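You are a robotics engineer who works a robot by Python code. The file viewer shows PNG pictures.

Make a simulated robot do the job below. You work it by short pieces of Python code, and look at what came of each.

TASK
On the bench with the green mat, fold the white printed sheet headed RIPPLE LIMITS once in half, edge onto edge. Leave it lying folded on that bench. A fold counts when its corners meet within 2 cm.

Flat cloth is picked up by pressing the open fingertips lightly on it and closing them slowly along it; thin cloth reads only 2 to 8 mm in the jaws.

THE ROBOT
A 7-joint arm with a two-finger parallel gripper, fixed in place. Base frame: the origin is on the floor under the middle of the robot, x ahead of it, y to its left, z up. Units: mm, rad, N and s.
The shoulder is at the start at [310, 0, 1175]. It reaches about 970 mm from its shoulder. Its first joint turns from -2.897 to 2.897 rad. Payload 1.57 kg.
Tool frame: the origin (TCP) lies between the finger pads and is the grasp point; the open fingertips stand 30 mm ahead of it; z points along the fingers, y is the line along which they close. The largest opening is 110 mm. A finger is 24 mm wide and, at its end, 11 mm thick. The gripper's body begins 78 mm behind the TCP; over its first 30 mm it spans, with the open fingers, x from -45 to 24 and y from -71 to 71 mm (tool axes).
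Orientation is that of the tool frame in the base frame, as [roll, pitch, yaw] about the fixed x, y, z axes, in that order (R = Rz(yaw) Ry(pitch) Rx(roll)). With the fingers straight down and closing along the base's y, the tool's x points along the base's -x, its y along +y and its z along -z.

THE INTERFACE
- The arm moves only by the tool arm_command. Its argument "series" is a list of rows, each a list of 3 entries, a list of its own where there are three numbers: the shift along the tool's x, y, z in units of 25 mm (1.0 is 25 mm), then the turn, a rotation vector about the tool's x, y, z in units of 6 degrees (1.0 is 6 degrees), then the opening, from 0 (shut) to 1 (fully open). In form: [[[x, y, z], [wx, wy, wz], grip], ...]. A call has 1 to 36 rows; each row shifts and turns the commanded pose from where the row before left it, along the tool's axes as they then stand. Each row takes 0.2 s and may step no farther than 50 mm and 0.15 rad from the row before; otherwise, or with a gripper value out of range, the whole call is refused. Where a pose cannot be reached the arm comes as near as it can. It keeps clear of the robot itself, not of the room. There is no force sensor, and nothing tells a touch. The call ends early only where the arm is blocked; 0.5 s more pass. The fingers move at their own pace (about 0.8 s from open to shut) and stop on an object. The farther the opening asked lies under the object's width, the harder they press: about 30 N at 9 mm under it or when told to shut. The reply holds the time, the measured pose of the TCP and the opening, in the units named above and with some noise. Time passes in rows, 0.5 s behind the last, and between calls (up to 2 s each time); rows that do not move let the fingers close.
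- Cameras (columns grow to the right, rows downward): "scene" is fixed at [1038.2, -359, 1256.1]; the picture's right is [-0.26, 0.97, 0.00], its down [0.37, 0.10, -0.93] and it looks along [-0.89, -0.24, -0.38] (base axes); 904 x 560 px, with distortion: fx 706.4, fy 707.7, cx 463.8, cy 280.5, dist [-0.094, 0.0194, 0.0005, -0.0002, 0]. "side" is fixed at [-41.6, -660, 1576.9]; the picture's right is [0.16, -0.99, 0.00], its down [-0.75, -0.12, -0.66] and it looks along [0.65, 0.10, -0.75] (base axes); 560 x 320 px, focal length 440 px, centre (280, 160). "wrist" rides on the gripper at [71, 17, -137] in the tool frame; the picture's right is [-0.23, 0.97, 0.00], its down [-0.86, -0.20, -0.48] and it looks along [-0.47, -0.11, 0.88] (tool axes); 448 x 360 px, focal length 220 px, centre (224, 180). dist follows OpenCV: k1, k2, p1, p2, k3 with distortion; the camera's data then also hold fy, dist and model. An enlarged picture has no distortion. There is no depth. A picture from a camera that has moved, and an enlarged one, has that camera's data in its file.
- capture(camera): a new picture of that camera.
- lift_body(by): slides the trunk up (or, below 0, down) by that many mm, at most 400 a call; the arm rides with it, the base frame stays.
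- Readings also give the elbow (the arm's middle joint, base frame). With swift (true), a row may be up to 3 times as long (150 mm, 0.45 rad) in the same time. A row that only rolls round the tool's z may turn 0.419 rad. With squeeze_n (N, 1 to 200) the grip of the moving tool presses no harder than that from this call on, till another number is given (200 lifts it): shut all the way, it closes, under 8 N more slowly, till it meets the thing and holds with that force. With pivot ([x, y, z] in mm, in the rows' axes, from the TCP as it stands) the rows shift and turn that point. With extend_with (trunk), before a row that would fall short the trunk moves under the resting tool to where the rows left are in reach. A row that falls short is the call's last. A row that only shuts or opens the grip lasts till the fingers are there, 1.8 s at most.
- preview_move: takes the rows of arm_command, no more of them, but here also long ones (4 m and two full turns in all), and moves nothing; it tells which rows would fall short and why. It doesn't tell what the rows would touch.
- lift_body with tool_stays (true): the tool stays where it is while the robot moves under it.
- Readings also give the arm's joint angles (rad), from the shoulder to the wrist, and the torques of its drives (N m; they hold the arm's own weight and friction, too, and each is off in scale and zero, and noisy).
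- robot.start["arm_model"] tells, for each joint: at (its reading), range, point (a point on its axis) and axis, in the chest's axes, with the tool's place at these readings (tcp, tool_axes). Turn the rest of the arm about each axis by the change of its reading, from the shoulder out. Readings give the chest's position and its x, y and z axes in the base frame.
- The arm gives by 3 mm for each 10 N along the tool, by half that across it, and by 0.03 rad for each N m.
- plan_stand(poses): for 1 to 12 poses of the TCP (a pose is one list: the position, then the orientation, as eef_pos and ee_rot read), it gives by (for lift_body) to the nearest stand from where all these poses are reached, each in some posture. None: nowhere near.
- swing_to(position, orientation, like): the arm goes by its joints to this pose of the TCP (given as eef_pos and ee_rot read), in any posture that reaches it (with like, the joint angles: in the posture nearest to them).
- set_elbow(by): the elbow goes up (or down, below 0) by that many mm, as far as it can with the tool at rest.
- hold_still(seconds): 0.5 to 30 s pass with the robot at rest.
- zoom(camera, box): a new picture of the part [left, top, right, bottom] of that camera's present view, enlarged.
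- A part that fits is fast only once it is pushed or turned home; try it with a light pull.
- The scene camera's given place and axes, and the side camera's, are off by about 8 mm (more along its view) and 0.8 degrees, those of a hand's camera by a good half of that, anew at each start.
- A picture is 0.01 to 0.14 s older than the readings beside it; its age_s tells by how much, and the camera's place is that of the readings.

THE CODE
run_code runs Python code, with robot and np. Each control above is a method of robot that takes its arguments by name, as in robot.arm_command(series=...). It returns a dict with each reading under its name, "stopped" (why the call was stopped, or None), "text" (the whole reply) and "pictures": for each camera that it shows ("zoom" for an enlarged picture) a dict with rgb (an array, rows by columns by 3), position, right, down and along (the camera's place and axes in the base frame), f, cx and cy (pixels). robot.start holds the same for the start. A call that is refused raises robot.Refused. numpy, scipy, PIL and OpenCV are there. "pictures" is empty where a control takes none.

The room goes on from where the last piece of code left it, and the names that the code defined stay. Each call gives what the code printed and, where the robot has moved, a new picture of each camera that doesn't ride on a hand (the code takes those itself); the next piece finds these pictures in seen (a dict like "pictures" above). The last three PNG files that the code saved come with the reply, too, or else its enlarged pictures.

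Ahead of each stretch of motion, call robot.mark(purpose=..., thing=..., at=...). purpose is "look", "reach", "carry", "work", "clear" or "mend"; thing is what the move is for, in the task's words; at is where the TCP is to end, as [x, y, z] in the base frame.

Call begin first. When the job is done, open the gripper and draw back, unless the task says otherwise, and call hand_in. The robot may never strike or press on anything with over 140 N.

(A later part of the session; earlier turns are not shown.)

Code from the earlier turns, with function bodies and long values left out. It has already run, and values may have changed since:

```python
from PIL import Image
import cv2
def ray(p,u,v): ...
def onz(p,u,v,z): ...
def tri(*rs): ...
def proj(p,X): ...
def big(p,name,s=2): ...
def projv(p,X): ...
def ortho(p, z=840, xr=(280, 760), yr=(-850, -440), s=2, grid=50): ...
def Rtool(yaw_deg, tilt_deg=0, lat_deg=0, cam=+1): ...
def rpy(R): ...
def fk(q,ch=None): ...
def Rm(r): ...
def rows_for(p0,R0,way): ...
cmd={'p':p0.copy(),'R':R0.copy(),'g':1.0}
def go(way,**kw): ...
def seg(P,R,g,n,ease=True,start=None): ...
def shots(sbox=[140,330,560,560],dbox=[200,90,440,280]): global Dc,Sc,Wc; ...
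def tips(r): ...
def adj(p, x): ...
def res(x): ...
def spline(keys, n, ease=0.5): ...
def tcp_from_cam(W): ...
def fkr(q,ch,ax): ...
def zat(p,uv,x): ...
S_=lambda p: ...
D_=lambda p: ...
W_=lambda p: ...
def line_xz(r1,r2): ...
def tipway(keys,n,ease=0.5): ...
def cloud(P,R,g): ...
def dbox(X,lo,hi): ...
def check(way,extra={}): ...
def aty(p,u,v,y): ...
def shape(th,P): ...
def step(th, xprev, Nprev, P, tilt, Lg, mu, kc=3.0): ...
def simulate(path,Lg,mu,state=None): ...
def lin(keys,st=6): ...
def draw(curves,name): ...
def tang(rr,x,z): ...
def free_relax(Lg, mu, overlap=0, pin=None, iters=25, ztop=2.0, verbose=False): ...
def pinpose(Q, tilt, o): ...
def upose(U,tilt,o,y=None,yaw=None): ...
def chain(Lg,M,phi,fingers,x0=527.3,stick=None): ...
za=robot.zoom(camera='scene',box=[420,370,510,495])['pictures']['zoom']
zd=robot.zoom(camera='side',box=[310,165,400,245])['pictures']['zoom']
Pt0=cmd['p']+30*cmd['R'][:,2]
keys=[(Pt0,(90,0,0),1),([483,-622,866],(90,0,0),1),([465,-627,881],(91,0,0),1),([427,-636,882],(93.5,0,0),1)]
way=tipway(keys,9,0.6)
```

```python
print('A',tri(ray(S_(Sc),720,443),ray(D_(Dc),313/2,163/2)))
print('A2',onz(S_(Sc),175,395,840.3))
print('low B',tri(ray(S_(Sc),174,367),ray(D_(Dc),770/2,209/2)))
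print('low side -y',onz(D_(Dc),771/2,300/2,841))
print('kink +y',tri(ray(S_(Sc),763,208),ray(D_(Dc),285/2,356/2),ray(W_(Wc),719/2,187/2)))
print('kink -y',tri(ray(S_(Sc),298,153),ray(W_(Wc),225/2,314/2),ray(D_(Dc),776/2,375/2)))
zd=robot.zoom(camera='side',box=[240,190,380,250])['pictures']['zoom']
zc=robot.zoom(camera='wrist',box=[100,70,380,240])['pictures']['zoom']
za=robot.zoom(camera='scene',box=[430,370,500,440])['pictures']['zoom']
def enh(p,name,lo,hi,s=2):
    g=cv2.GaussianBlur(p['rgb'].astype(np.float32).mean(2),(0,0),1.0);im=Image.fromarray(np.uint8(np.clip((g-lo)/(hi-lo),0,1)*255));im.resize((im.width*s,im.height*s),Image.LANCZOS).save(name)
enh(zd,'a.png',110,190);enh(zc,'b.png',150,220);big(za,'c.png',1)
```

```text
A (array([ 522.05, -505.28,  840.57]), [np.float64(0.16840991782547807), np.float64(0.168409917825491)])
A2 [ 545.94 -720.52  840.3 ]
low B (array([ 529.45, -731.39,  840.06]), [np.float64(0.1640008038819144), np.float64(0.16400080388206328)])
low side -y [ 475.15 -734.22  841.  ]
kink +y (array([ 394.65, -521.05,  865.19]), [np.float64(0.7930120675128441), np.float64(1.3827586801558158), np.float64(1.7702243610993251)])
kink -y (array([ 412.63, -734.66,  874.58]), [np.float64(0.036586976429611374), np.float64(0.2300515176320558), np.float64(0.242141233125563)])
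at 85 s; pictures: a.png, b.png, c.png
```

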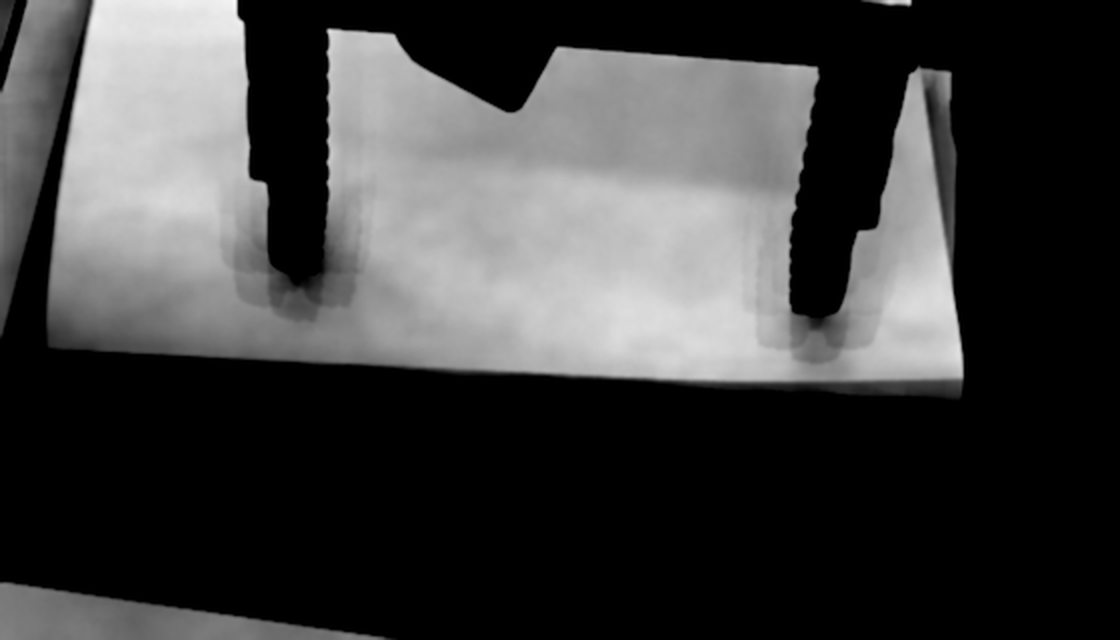

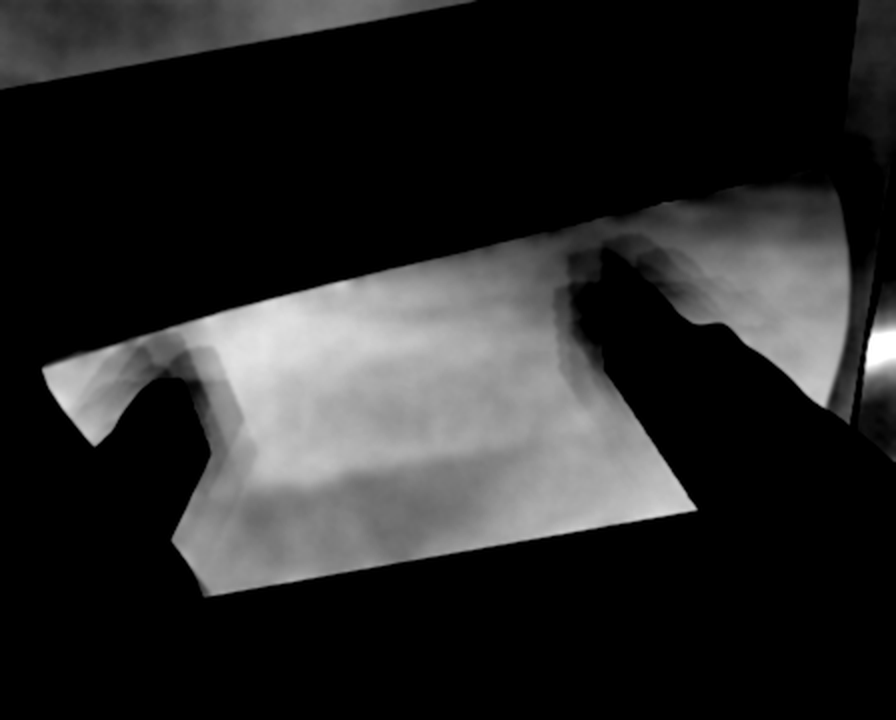

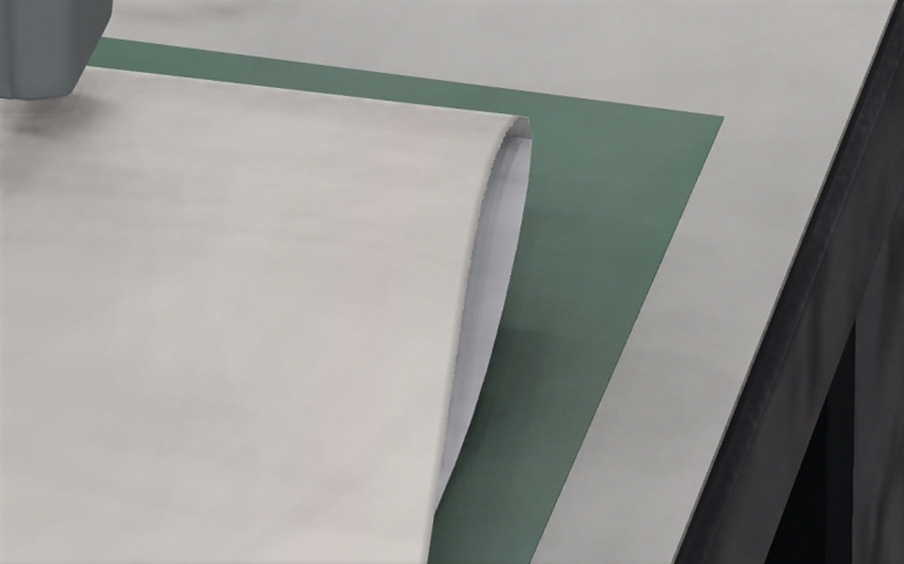

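```python
way=[]
for x,y,z,yw in [(427,-636,877,93.5),(426,-636,871,93.3),(421,-636.5,865,92.5),(415.5,-637,858,91.6),(411,-637.3,851,90.8),(408,-637.5,845,90.2),(407,-637.5,839,90),(407,-637.5,835,90),(407,-637.5,832.5,90)]:
    way.append((np.array([x,y,z+30.]),Rtool(yw),1.0))
robot.mark(purpose='work',thing='white printed sheet RIPPLE LIMITS',at=[407,-638,872])
r=go(way);r=robot.hold_still(seconds=3);print(r['eef_pos'],r['joint torques']);shots(sbox=[170,300,530,525],dbox=[200,140,420,290])
```

```text
t 86.8 pos [407.1, -639.2, 871.2] err [ 0.1 -1.7  8.7] roterr(deg) [ 0.03 -0.23  0.38] open 109.9 stopped None tq [-0.92, 19.14, 4.84, 0.56, 0.24, -0.45, -0.28]
[407.1, -639.1, 871.2] [-0.95, 20.17, 5.13, 0.71, 0.3, -0.36, -0.23]
at 90 s; pictures: scene, side, a.png, b.png, c.png
```

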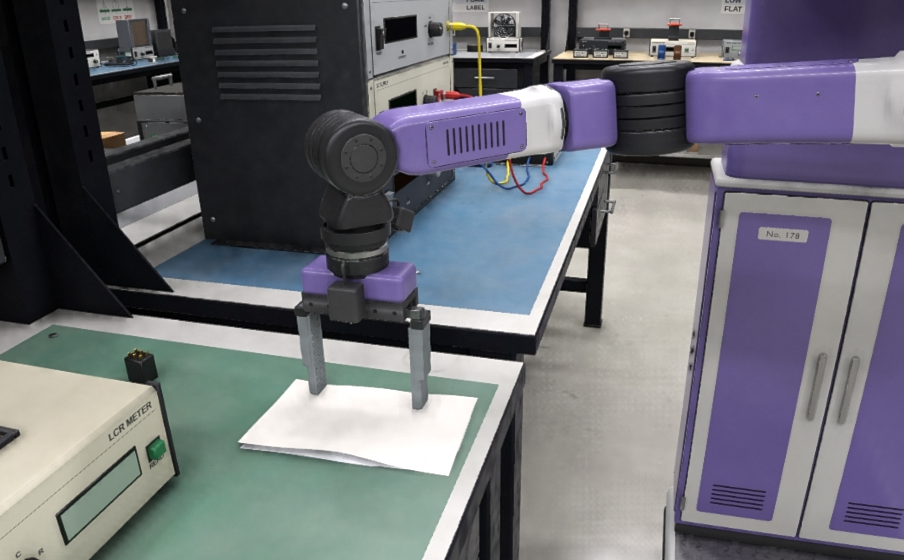

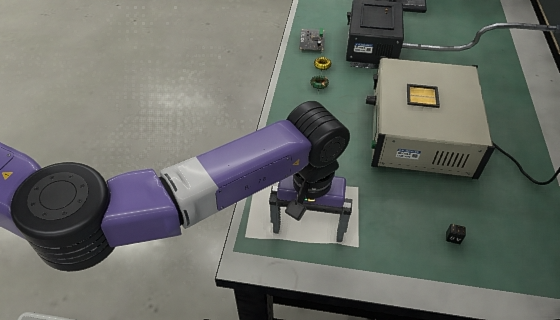

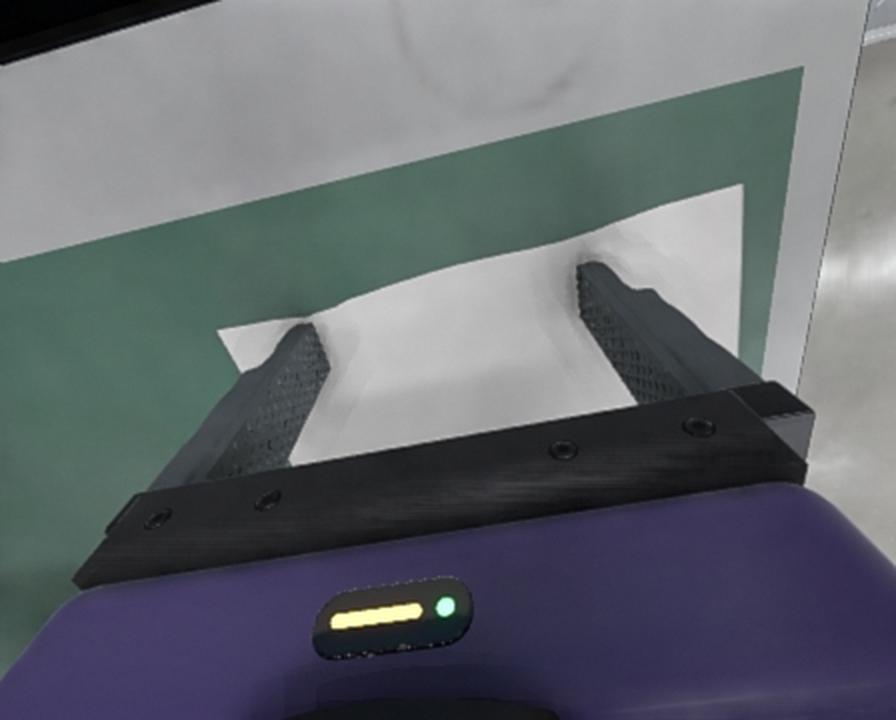

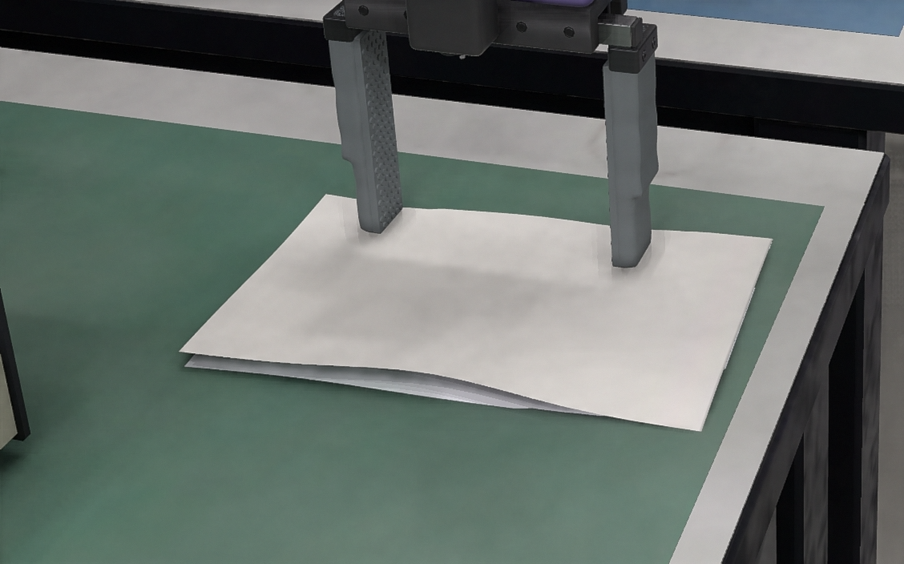

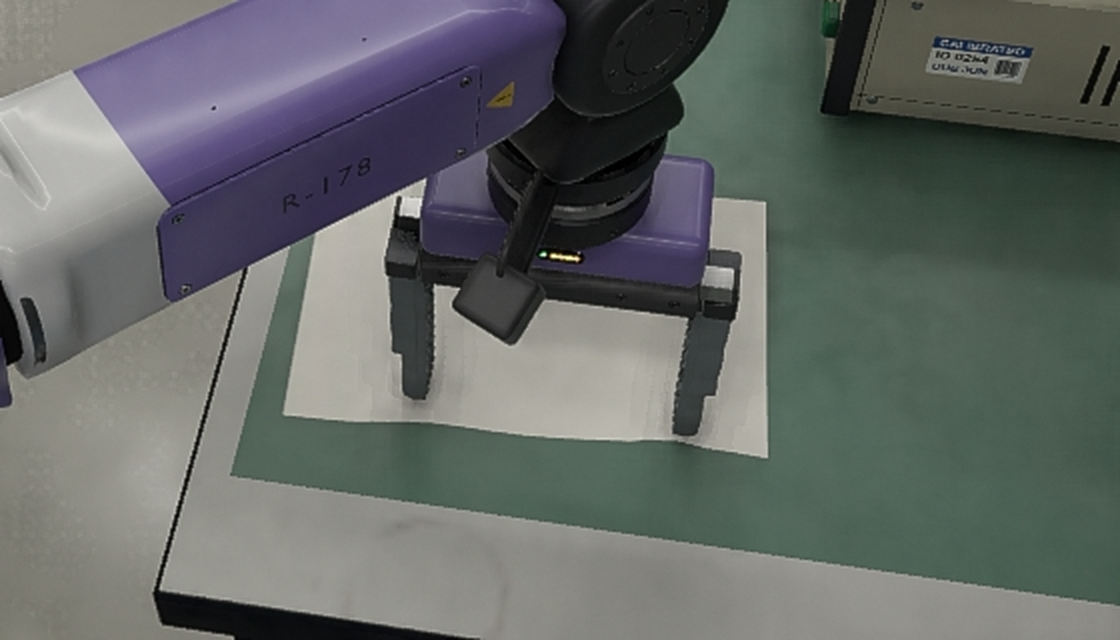

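```python
robot.mark(purpose='clear',thing='white printed sheet RIPPLE LIMITS',at=[407,-637,915])
r=go(seg([407,-637.5,913],Rtool(90),1.0,9));shots(sbox=[170,300,530,525],dbox=[200,140,420,290])
```

```text
t 92.0 pos [407.4, -638.1, 914.7] err [ 0.4 -0.6  1.7] roterr(deg) [-0.09 -0.11  0.38] open 109.9 stopped None tq [-0.81, 27.62, 9.21, 0.67, 0.26, -0.06, -0.27]
at 92 s; pictures: scene, side, a.png, b.png, c.png
```

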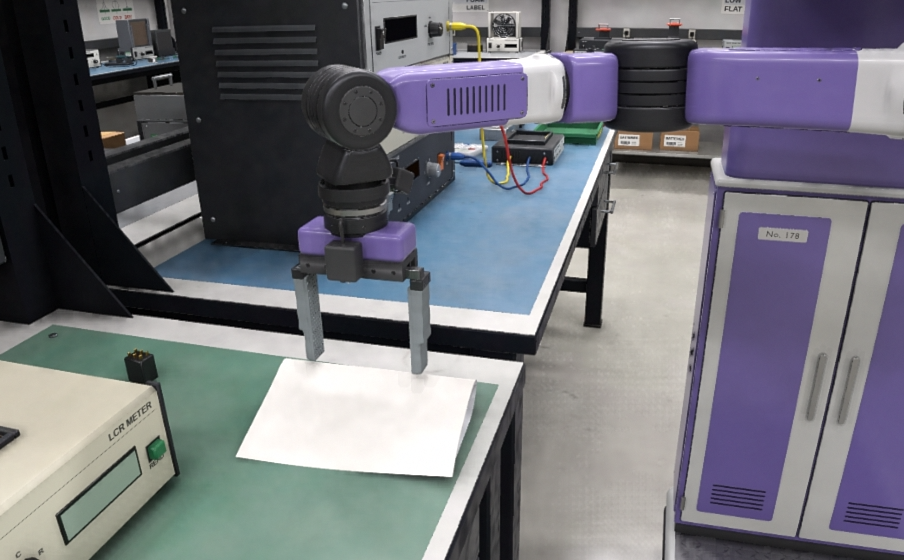

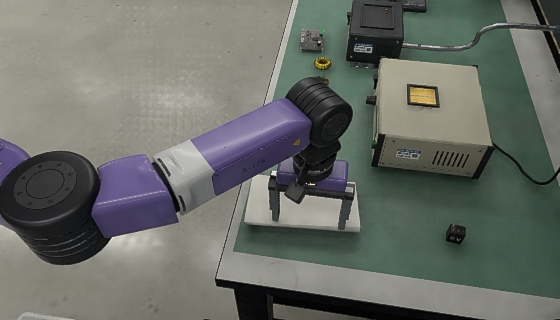

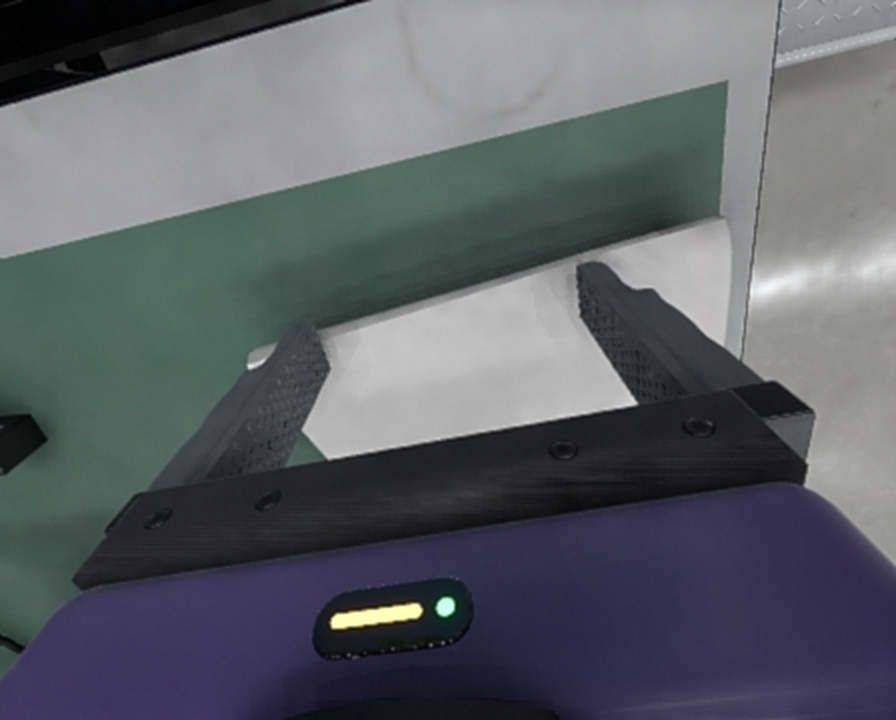

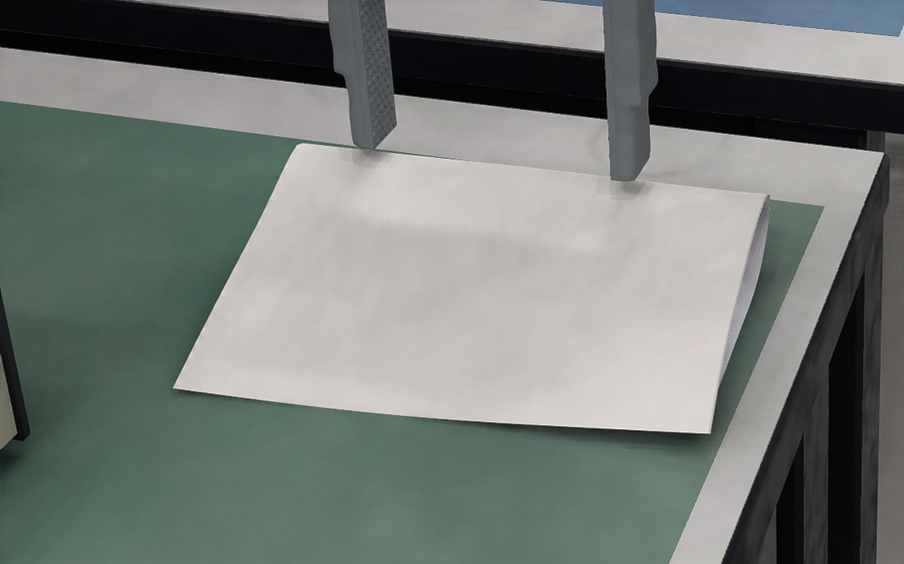

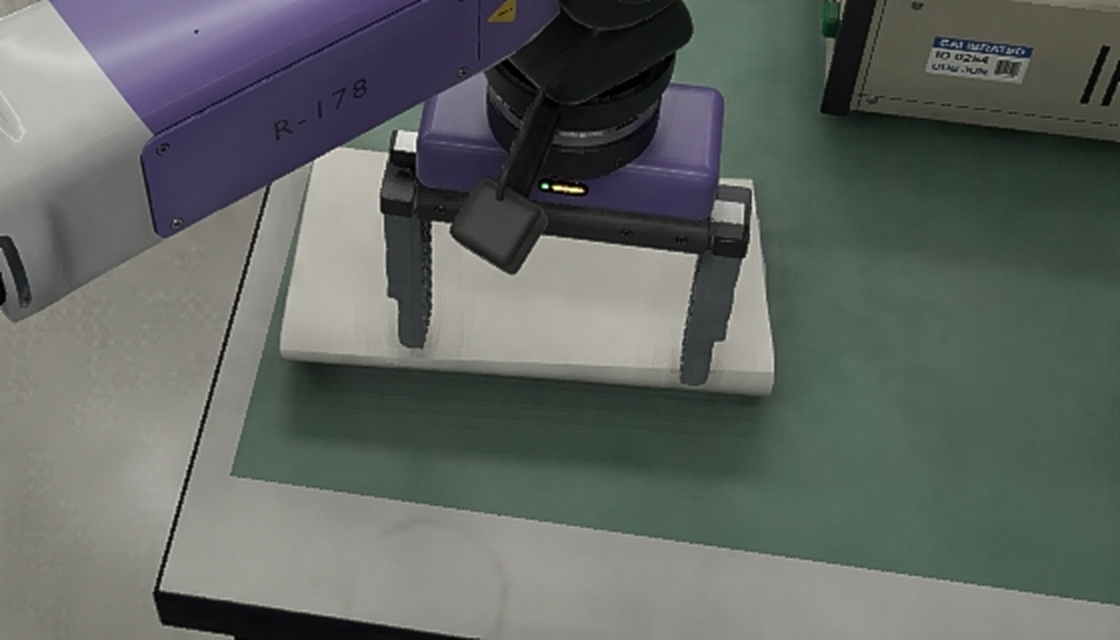

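```python
print('A',tri(ray(S_(Sc),710,434),ray(D_(Dc),317/2,147/2)))
print('A2',tri(ray(S_(Sc),173,388),ray(D_(Dc),752/2,180/2)))
print('kink +y',tri(ray(S_(Sc),768,195),ray(D_(Dc),280/2,347/2),ray(W_(Wc),727/2,220/2)))
print('kink -y',tri(ray(S_(Sc),299,144),ray(D_(Dc),775/2,373/2)))
print('low +y',onz(S_(Sc),722,378,840.8),onz(S_(Sc),735,335,840.8))
zd=robot.zoom(camera='side',box=[320,170,390,245])['pictures']['zoom']
zc=robot.zoom(camera='wrist',box=[100,90,380,240])['pictures']['zoom']
za=robot.zoom(camera='scene',box=[425,370,505,485])['pictures']['zoom']
big(za,'a.png',1);big(zd,'b.png');big(zc,'c.png')
```

```text
A (array([ 526.81, -507.21,  847.91]), [np.float64(0.6515461835656003), np.float64(0.6515461835657659)])
A2 (array([ 544.49, -721.87,  842.29]), [np.float64(0.11753719820752216), np.float64(0.1175371982076254)])
kink +y (array([ 393.08, -519.13,  871.7 ]), [np.float64(0.2873266558215451), np.float64(1.3331236171162588), np.float64(1.4771697091011926)])
kink -y (array([ 411.06, -734.09,  878.39]), [np.float64(0.4347995141012633), np.float64(0.4347995141011888)])
low +y [ 483.58 -515.27  840.8 ] [ 454.2  -517.81  840.8 ]
at 92 s; pictures: a.png, b.png, c.png
```

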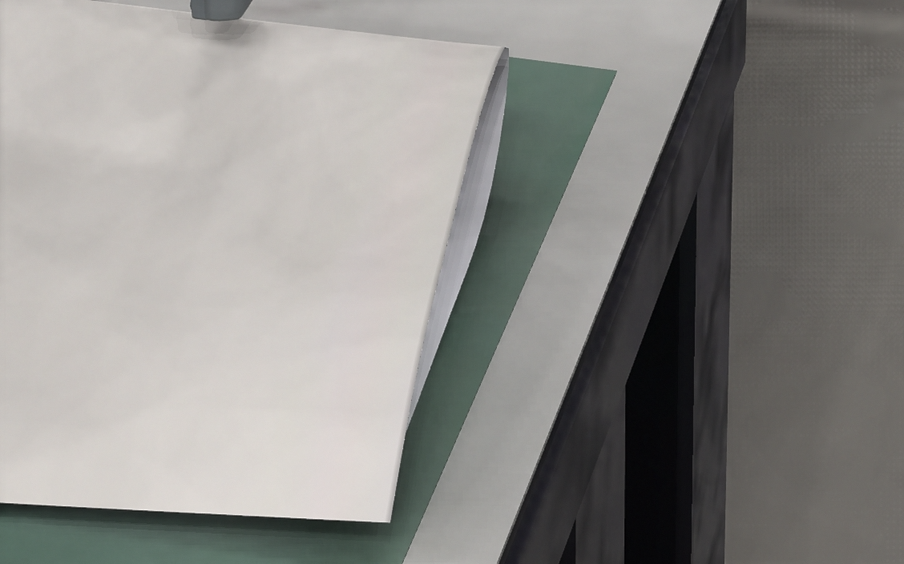

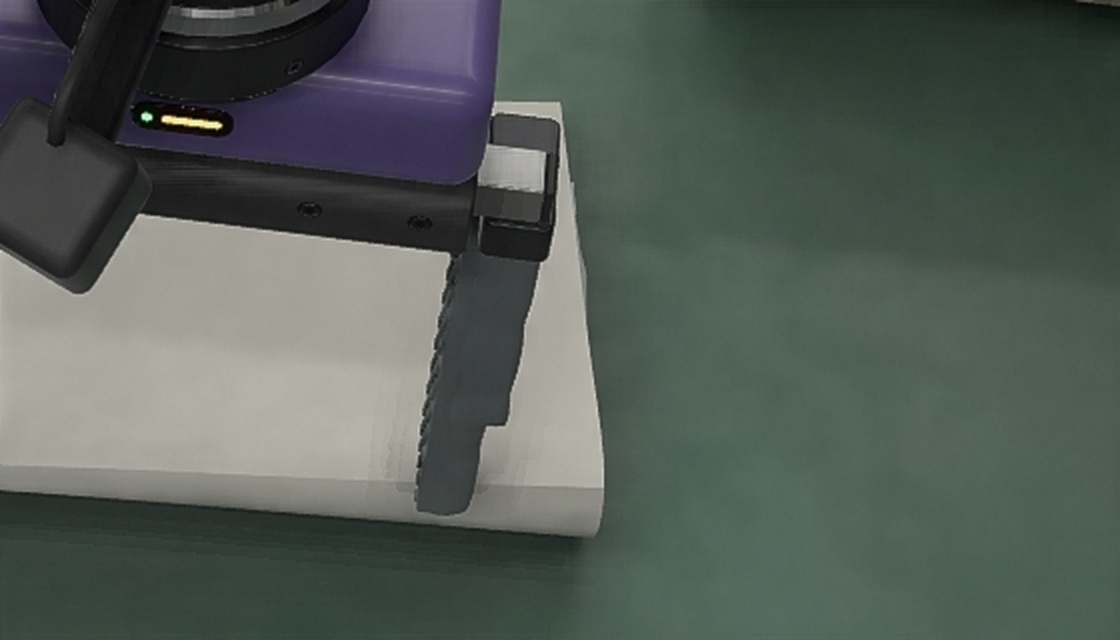

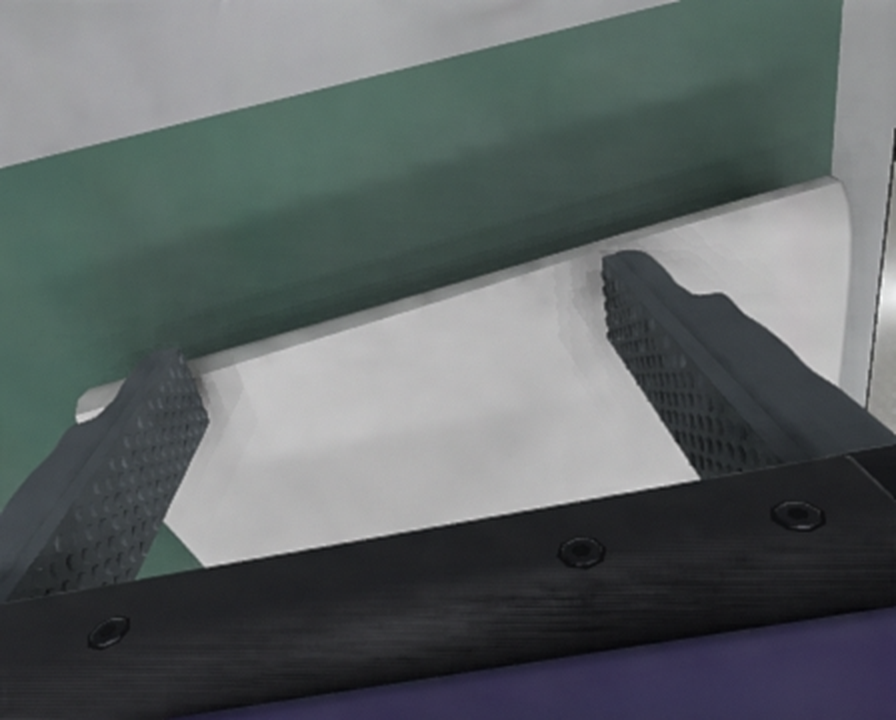

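```python
print(onz(D_(zd),574/2,183/2,840.6),onz(D_(zd),587/2,275/2,840.8))
z6=robot.zoom(camera='side',box=[345,175,375,205])['pictures']['zoom']
z7=robot.zoom(camera='scene',box=[225,410,285,470])['pictures']['zoom']
big(z6,'a.png');big(z7,'b.png',1)
pr=[]
for uv in [(509,50),(508,75),(506,105),(497,170),(478,250),(445,335),(415,415)]:
    o,d=ray(S_(za),*uv)
    # plane of the +y side, yaw 3.5 deg through the kink
    n=np.array([-np.sin(np.radians(3.0)),np.cos(np.radians(3.0)),0]);t=(np.array([393.1,-519.6,0])-o)@n/(d@n);pr.append(o+d*t)
print(np.array(pr))
```

```text
[ 521.8  -726.48  840.6 ] [ 494.71 -730.81  840.8 ]
[[ 384.76 -520.04  866.66]
 [ 386.01 -519.97  860.99]
 [ 388.44 -519.84  854.73]
 [ 399.03 -519.29  844.45]
 [ 420.47 -518.17  837.62]
 [ 454.92 -516.36  839.4 ]
 [ 483.79 -514.85  840.26]]
at 92 s; pictures: a.png, b.png
```

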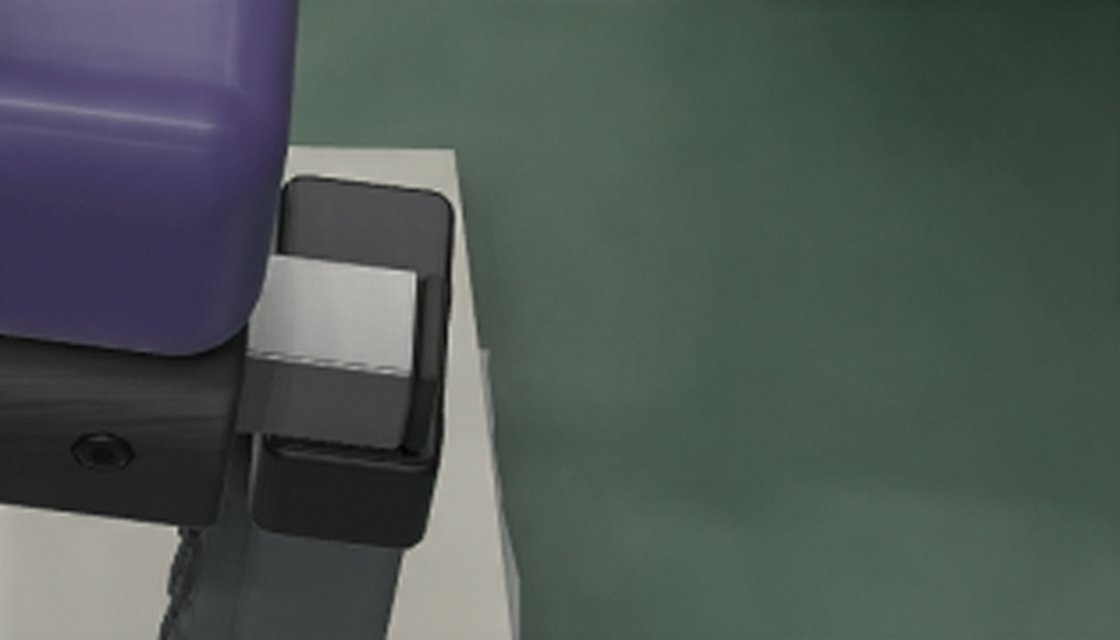

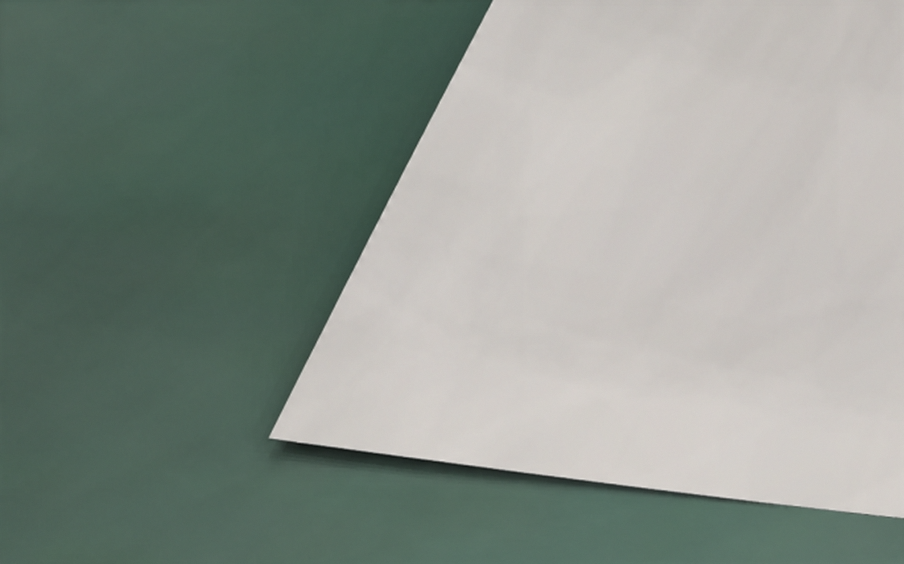

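```python
YW=4.0;YY=-644;O=95.5
def cpose(xc,z,yaw=YW,tilt=0):
    # xc: centre of the -x fingertip, on the line y=YY
    R=Rtool(yaw,tilt,0);Pt=np.array([xc,YY,z])+R[:,1]*(O/2+5.5);return Pt
Pt0=cmd['p']+30*cmd['R'][:,2]
keys=[(Pt0,(90,0,0),1),([420,-638,890],(70,0,0),0.97),([450,-640,891],(25,0,0),0.9),(cpose(412,882),(YW+2,0,0),O/110),(cpose(412,877),(YW,0,0),O/110)]
way=tipway(keys,14,0.3)
for xc,z,t in [(410.5,873.5,0),(405,870,0),(398.5,864.5,0),(393,857,0),(389.5,849,0),(388.5,842,0),(388.5,836,0.3),(388.5,831,0.7),(388.5,827.5,1.0)]:
    R=Rtool(YW,t,0);way.append((cpose(xc,z,YW,t)-30*R[:,2],R,O/110))
way+=[way[-1]]*2
rows=rows_for(cmd['p'],cmd['R'],way);print(np.max([np.linalg.norm(x[1]) for x in rows])*np.radians(6),robot.preview_move(series=rows)['text'])
robot.mark(purpose='mend',thing='white printed sheet RIPPLE LIMITS',at=[441,-640,872])
r=go(way);shots(sbox=[170,300,530,525],dbox=[200,140,420,290])
```

```text
0.12847869297438008 every row is in reach
t 97.2 pos [439.4, -640.8, 872.0] err [-1.69 -0.48 13.58] roterr(deg) [-0.12  0.85  0.08] open 95.4 stopped None tq [-1.34, 14.03, 1.91, 0.26, 0.73, 0.25, -0.18]
at 98 s; pictures: scene, side, a.png, b.png, c.png
```

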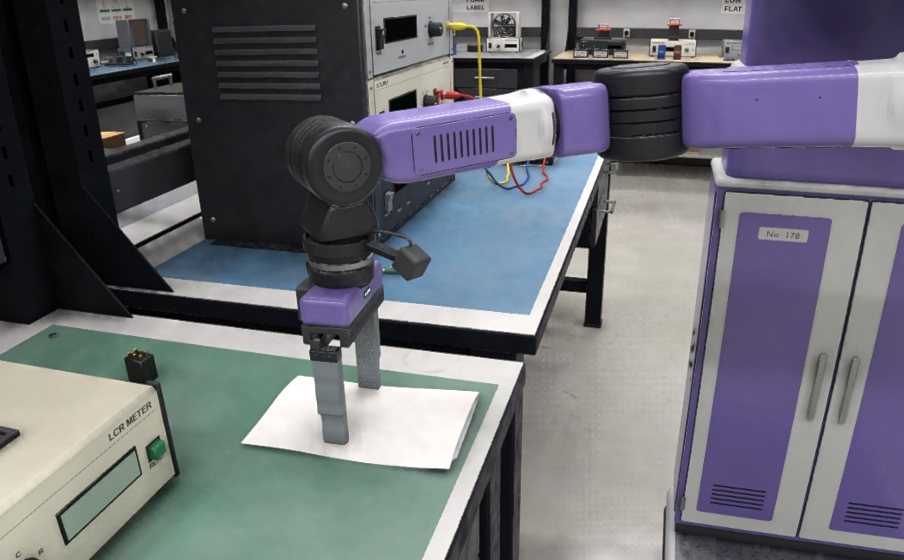

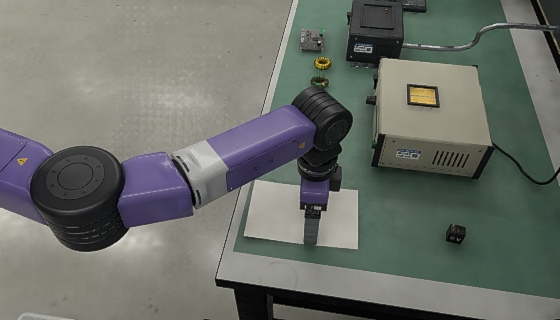

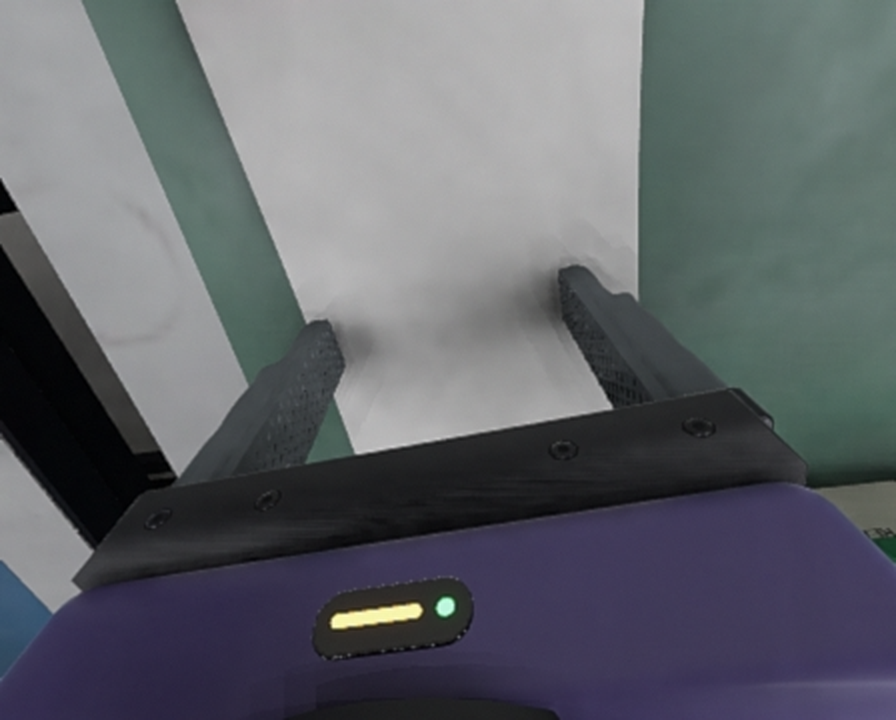

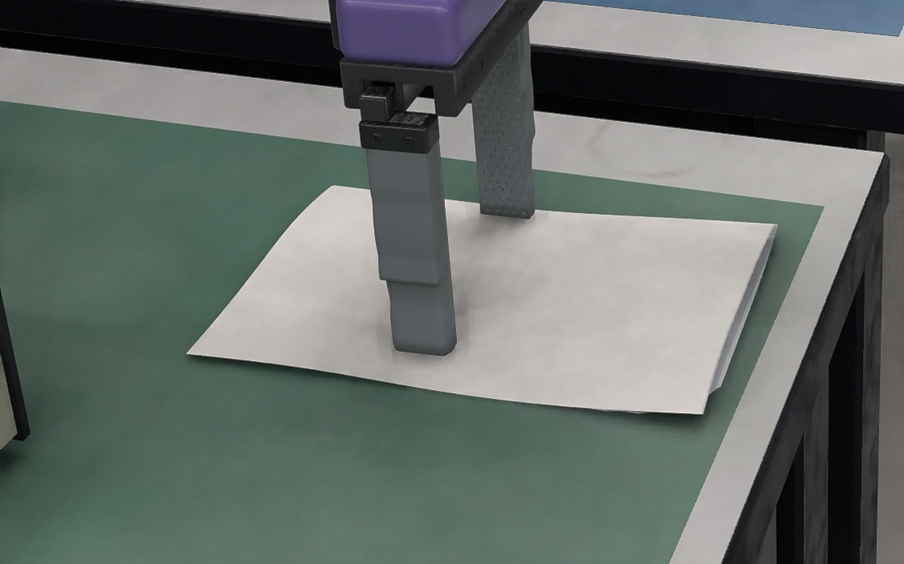

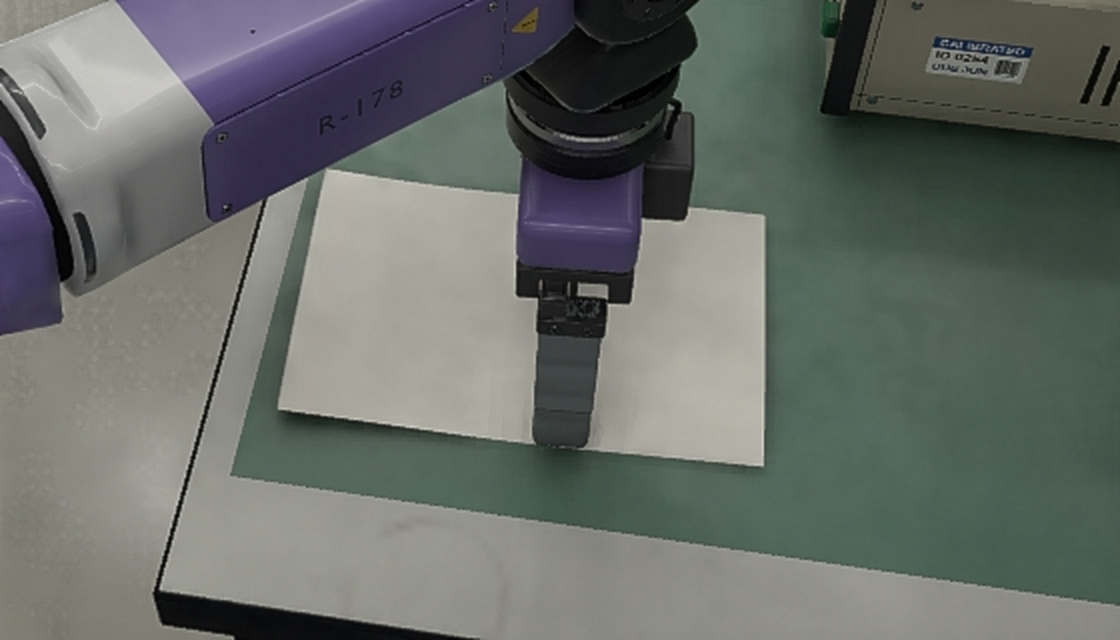

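```python
Q3=cmd['p']+30*cmd['R'][:,2]+cmd['R'][:,1]*(O/2+11);print(Q3)
def pin3(Q3,tilt,o,yaw=None):
    R=Rtool(YW if yaw is None else yaw,-tilt,0);Pt=np.array(Q3,float)-R[:,1]*(o/2+11);return (Pt-30*R[:,2],R,o/110)
way=[pin3([Q3[0]-0.5,Q3[1],z],t,O) for z,t in [(833,0),(835,1.5),(835.5,4),(835.5,7),(835.5,10.5),(835.5,14),(835.5,18),(835.5,22),(835.5,25),(835.5,27)]]
robot.mark(purpose='mend',thing='white printed sheet RIPPLE LIMITS',at=way[-1][0].tolist())
r=go(way);shots(sbox=[170,300,530,525],dbox=[200,140,420,290])
```

```text
[ 500.21 -636.19  829.45]
t 100.0 pos [460.4, -639.6, 893.5] err [-0.68 -0.71  4.6 ] roterr(deg) [-0.17 -0.8   0.2 ] open 94.9 stopped None tq [-1.48, 23.95, 5.31, -0.45, 0.45, -0.37, -0.27]
at 100 s; pictures: scene, side, a.png, b.png, c.png
```

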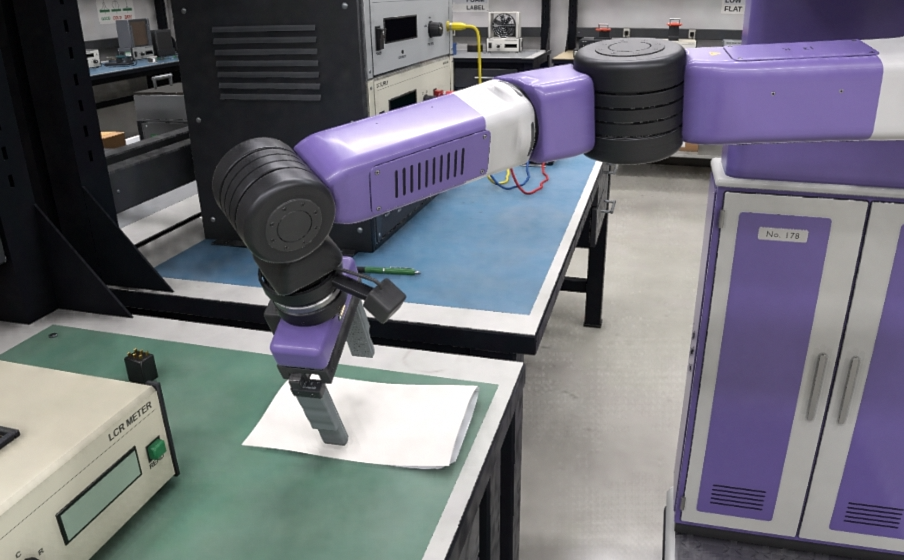

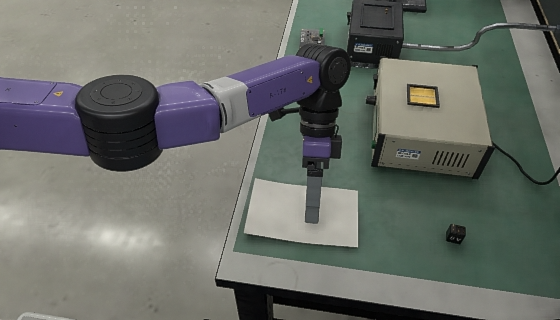

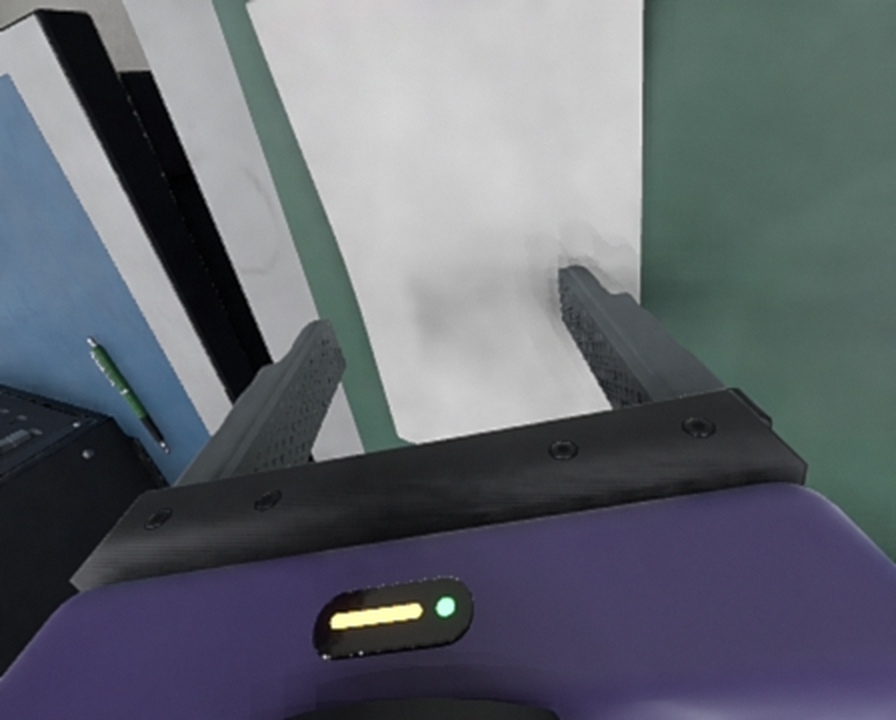

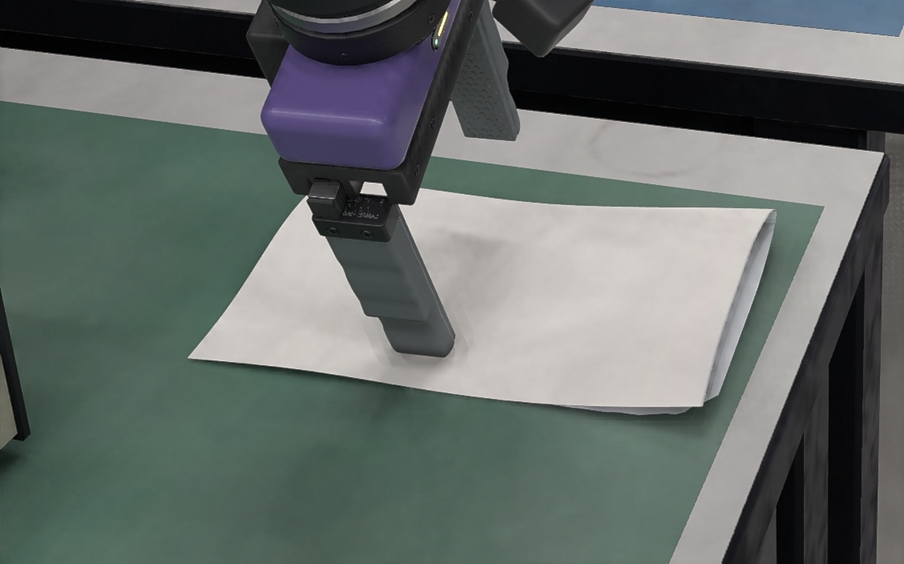

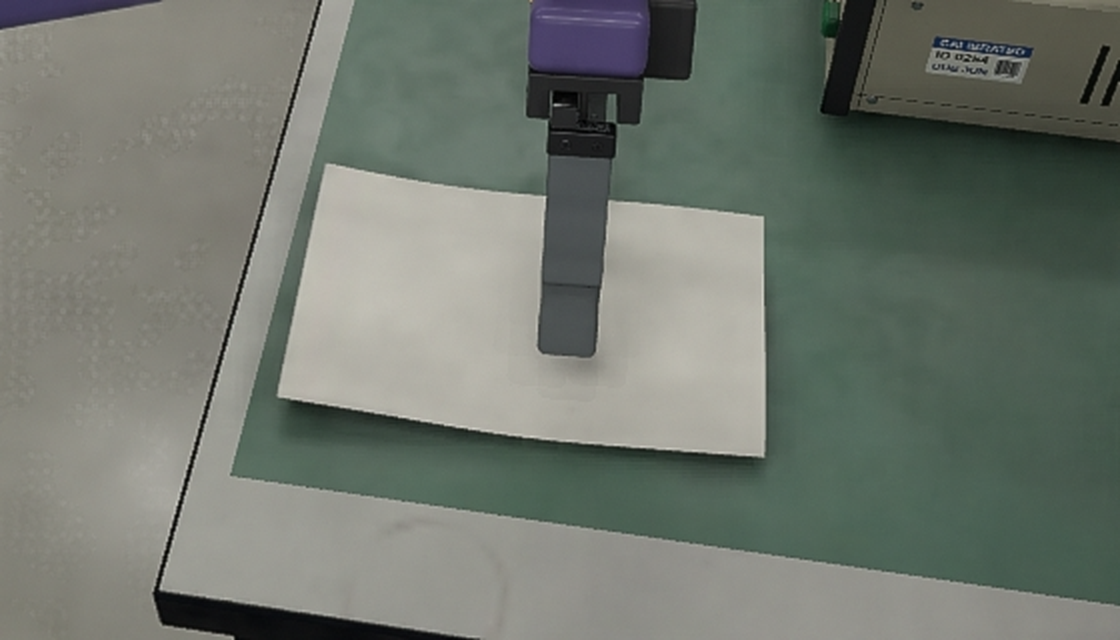

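```python
print('kink +y',tri(ray(S_(Sc),775,211),ray(D_(Dc),278/2,397/2)))
print('kink mid',line_xz(ray(S_(Sc),520,201),ray(W_(Wc),355/2,290/2)))
print('kink -y',onz(D_(Dc),765/2,457/2,848))
print('A',tri(ray(S_(Sc),703,406),ray(D_(Dc),326/2,164/2)),'A2',tri(ray(S_(Sc),188,357),ray(D_(Dc),764/2,217/2)))
way=[pin3([Q3[0]-0.5+dx,Q3[1],z],t,O) for dx,z,t in [(0,840,27),(0,845,26.5),(0,851,25),(0,858,22),(0,866,17),(0,874,11),(0,880,5),(0,884,0)]]
robot.mark(purpose='clear',thing='white printed sheet RIPPLE LIMITS',at=way[-1][0].tolist())
r=go(way);shots(sbox=[170,300,530,525],dbox=[200,140,420,290])
```

```text
kink +y (array([ 378.48, -519.41,  855.46]), [np.float64(0.0011436895854866787), np.float64(0.0011436895853640964)])
kink mid (array([ 387.55, -638.11,  848.91]), array([ 387.55, -637.1 ,  848.91]))
kink -y [ 386.89 -734.46  848.  ]
A (array([ 514.81, -513.79,  850.48]), [np.float64(0.1682798223942233), np.float64(0.16827982239411274)]) A2 (array([ 523.3 , -728.63,  841.09]), [np.float64(0.14420155488471564), np.float64(0.1442015548845404)])
t 102.5 pos [440.7, -641.3, 917.4] err [-0.4  -1.01  3.4 ] roterr(deg) [0.05 0.15 0.37] open 95.6 stopped None tq [-1.4, 27.9, 9.04, 1.05, 0.33, -0.04, -0.31]
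at 102 s; pictures: scene, side, a.png, b.png, c.png
```

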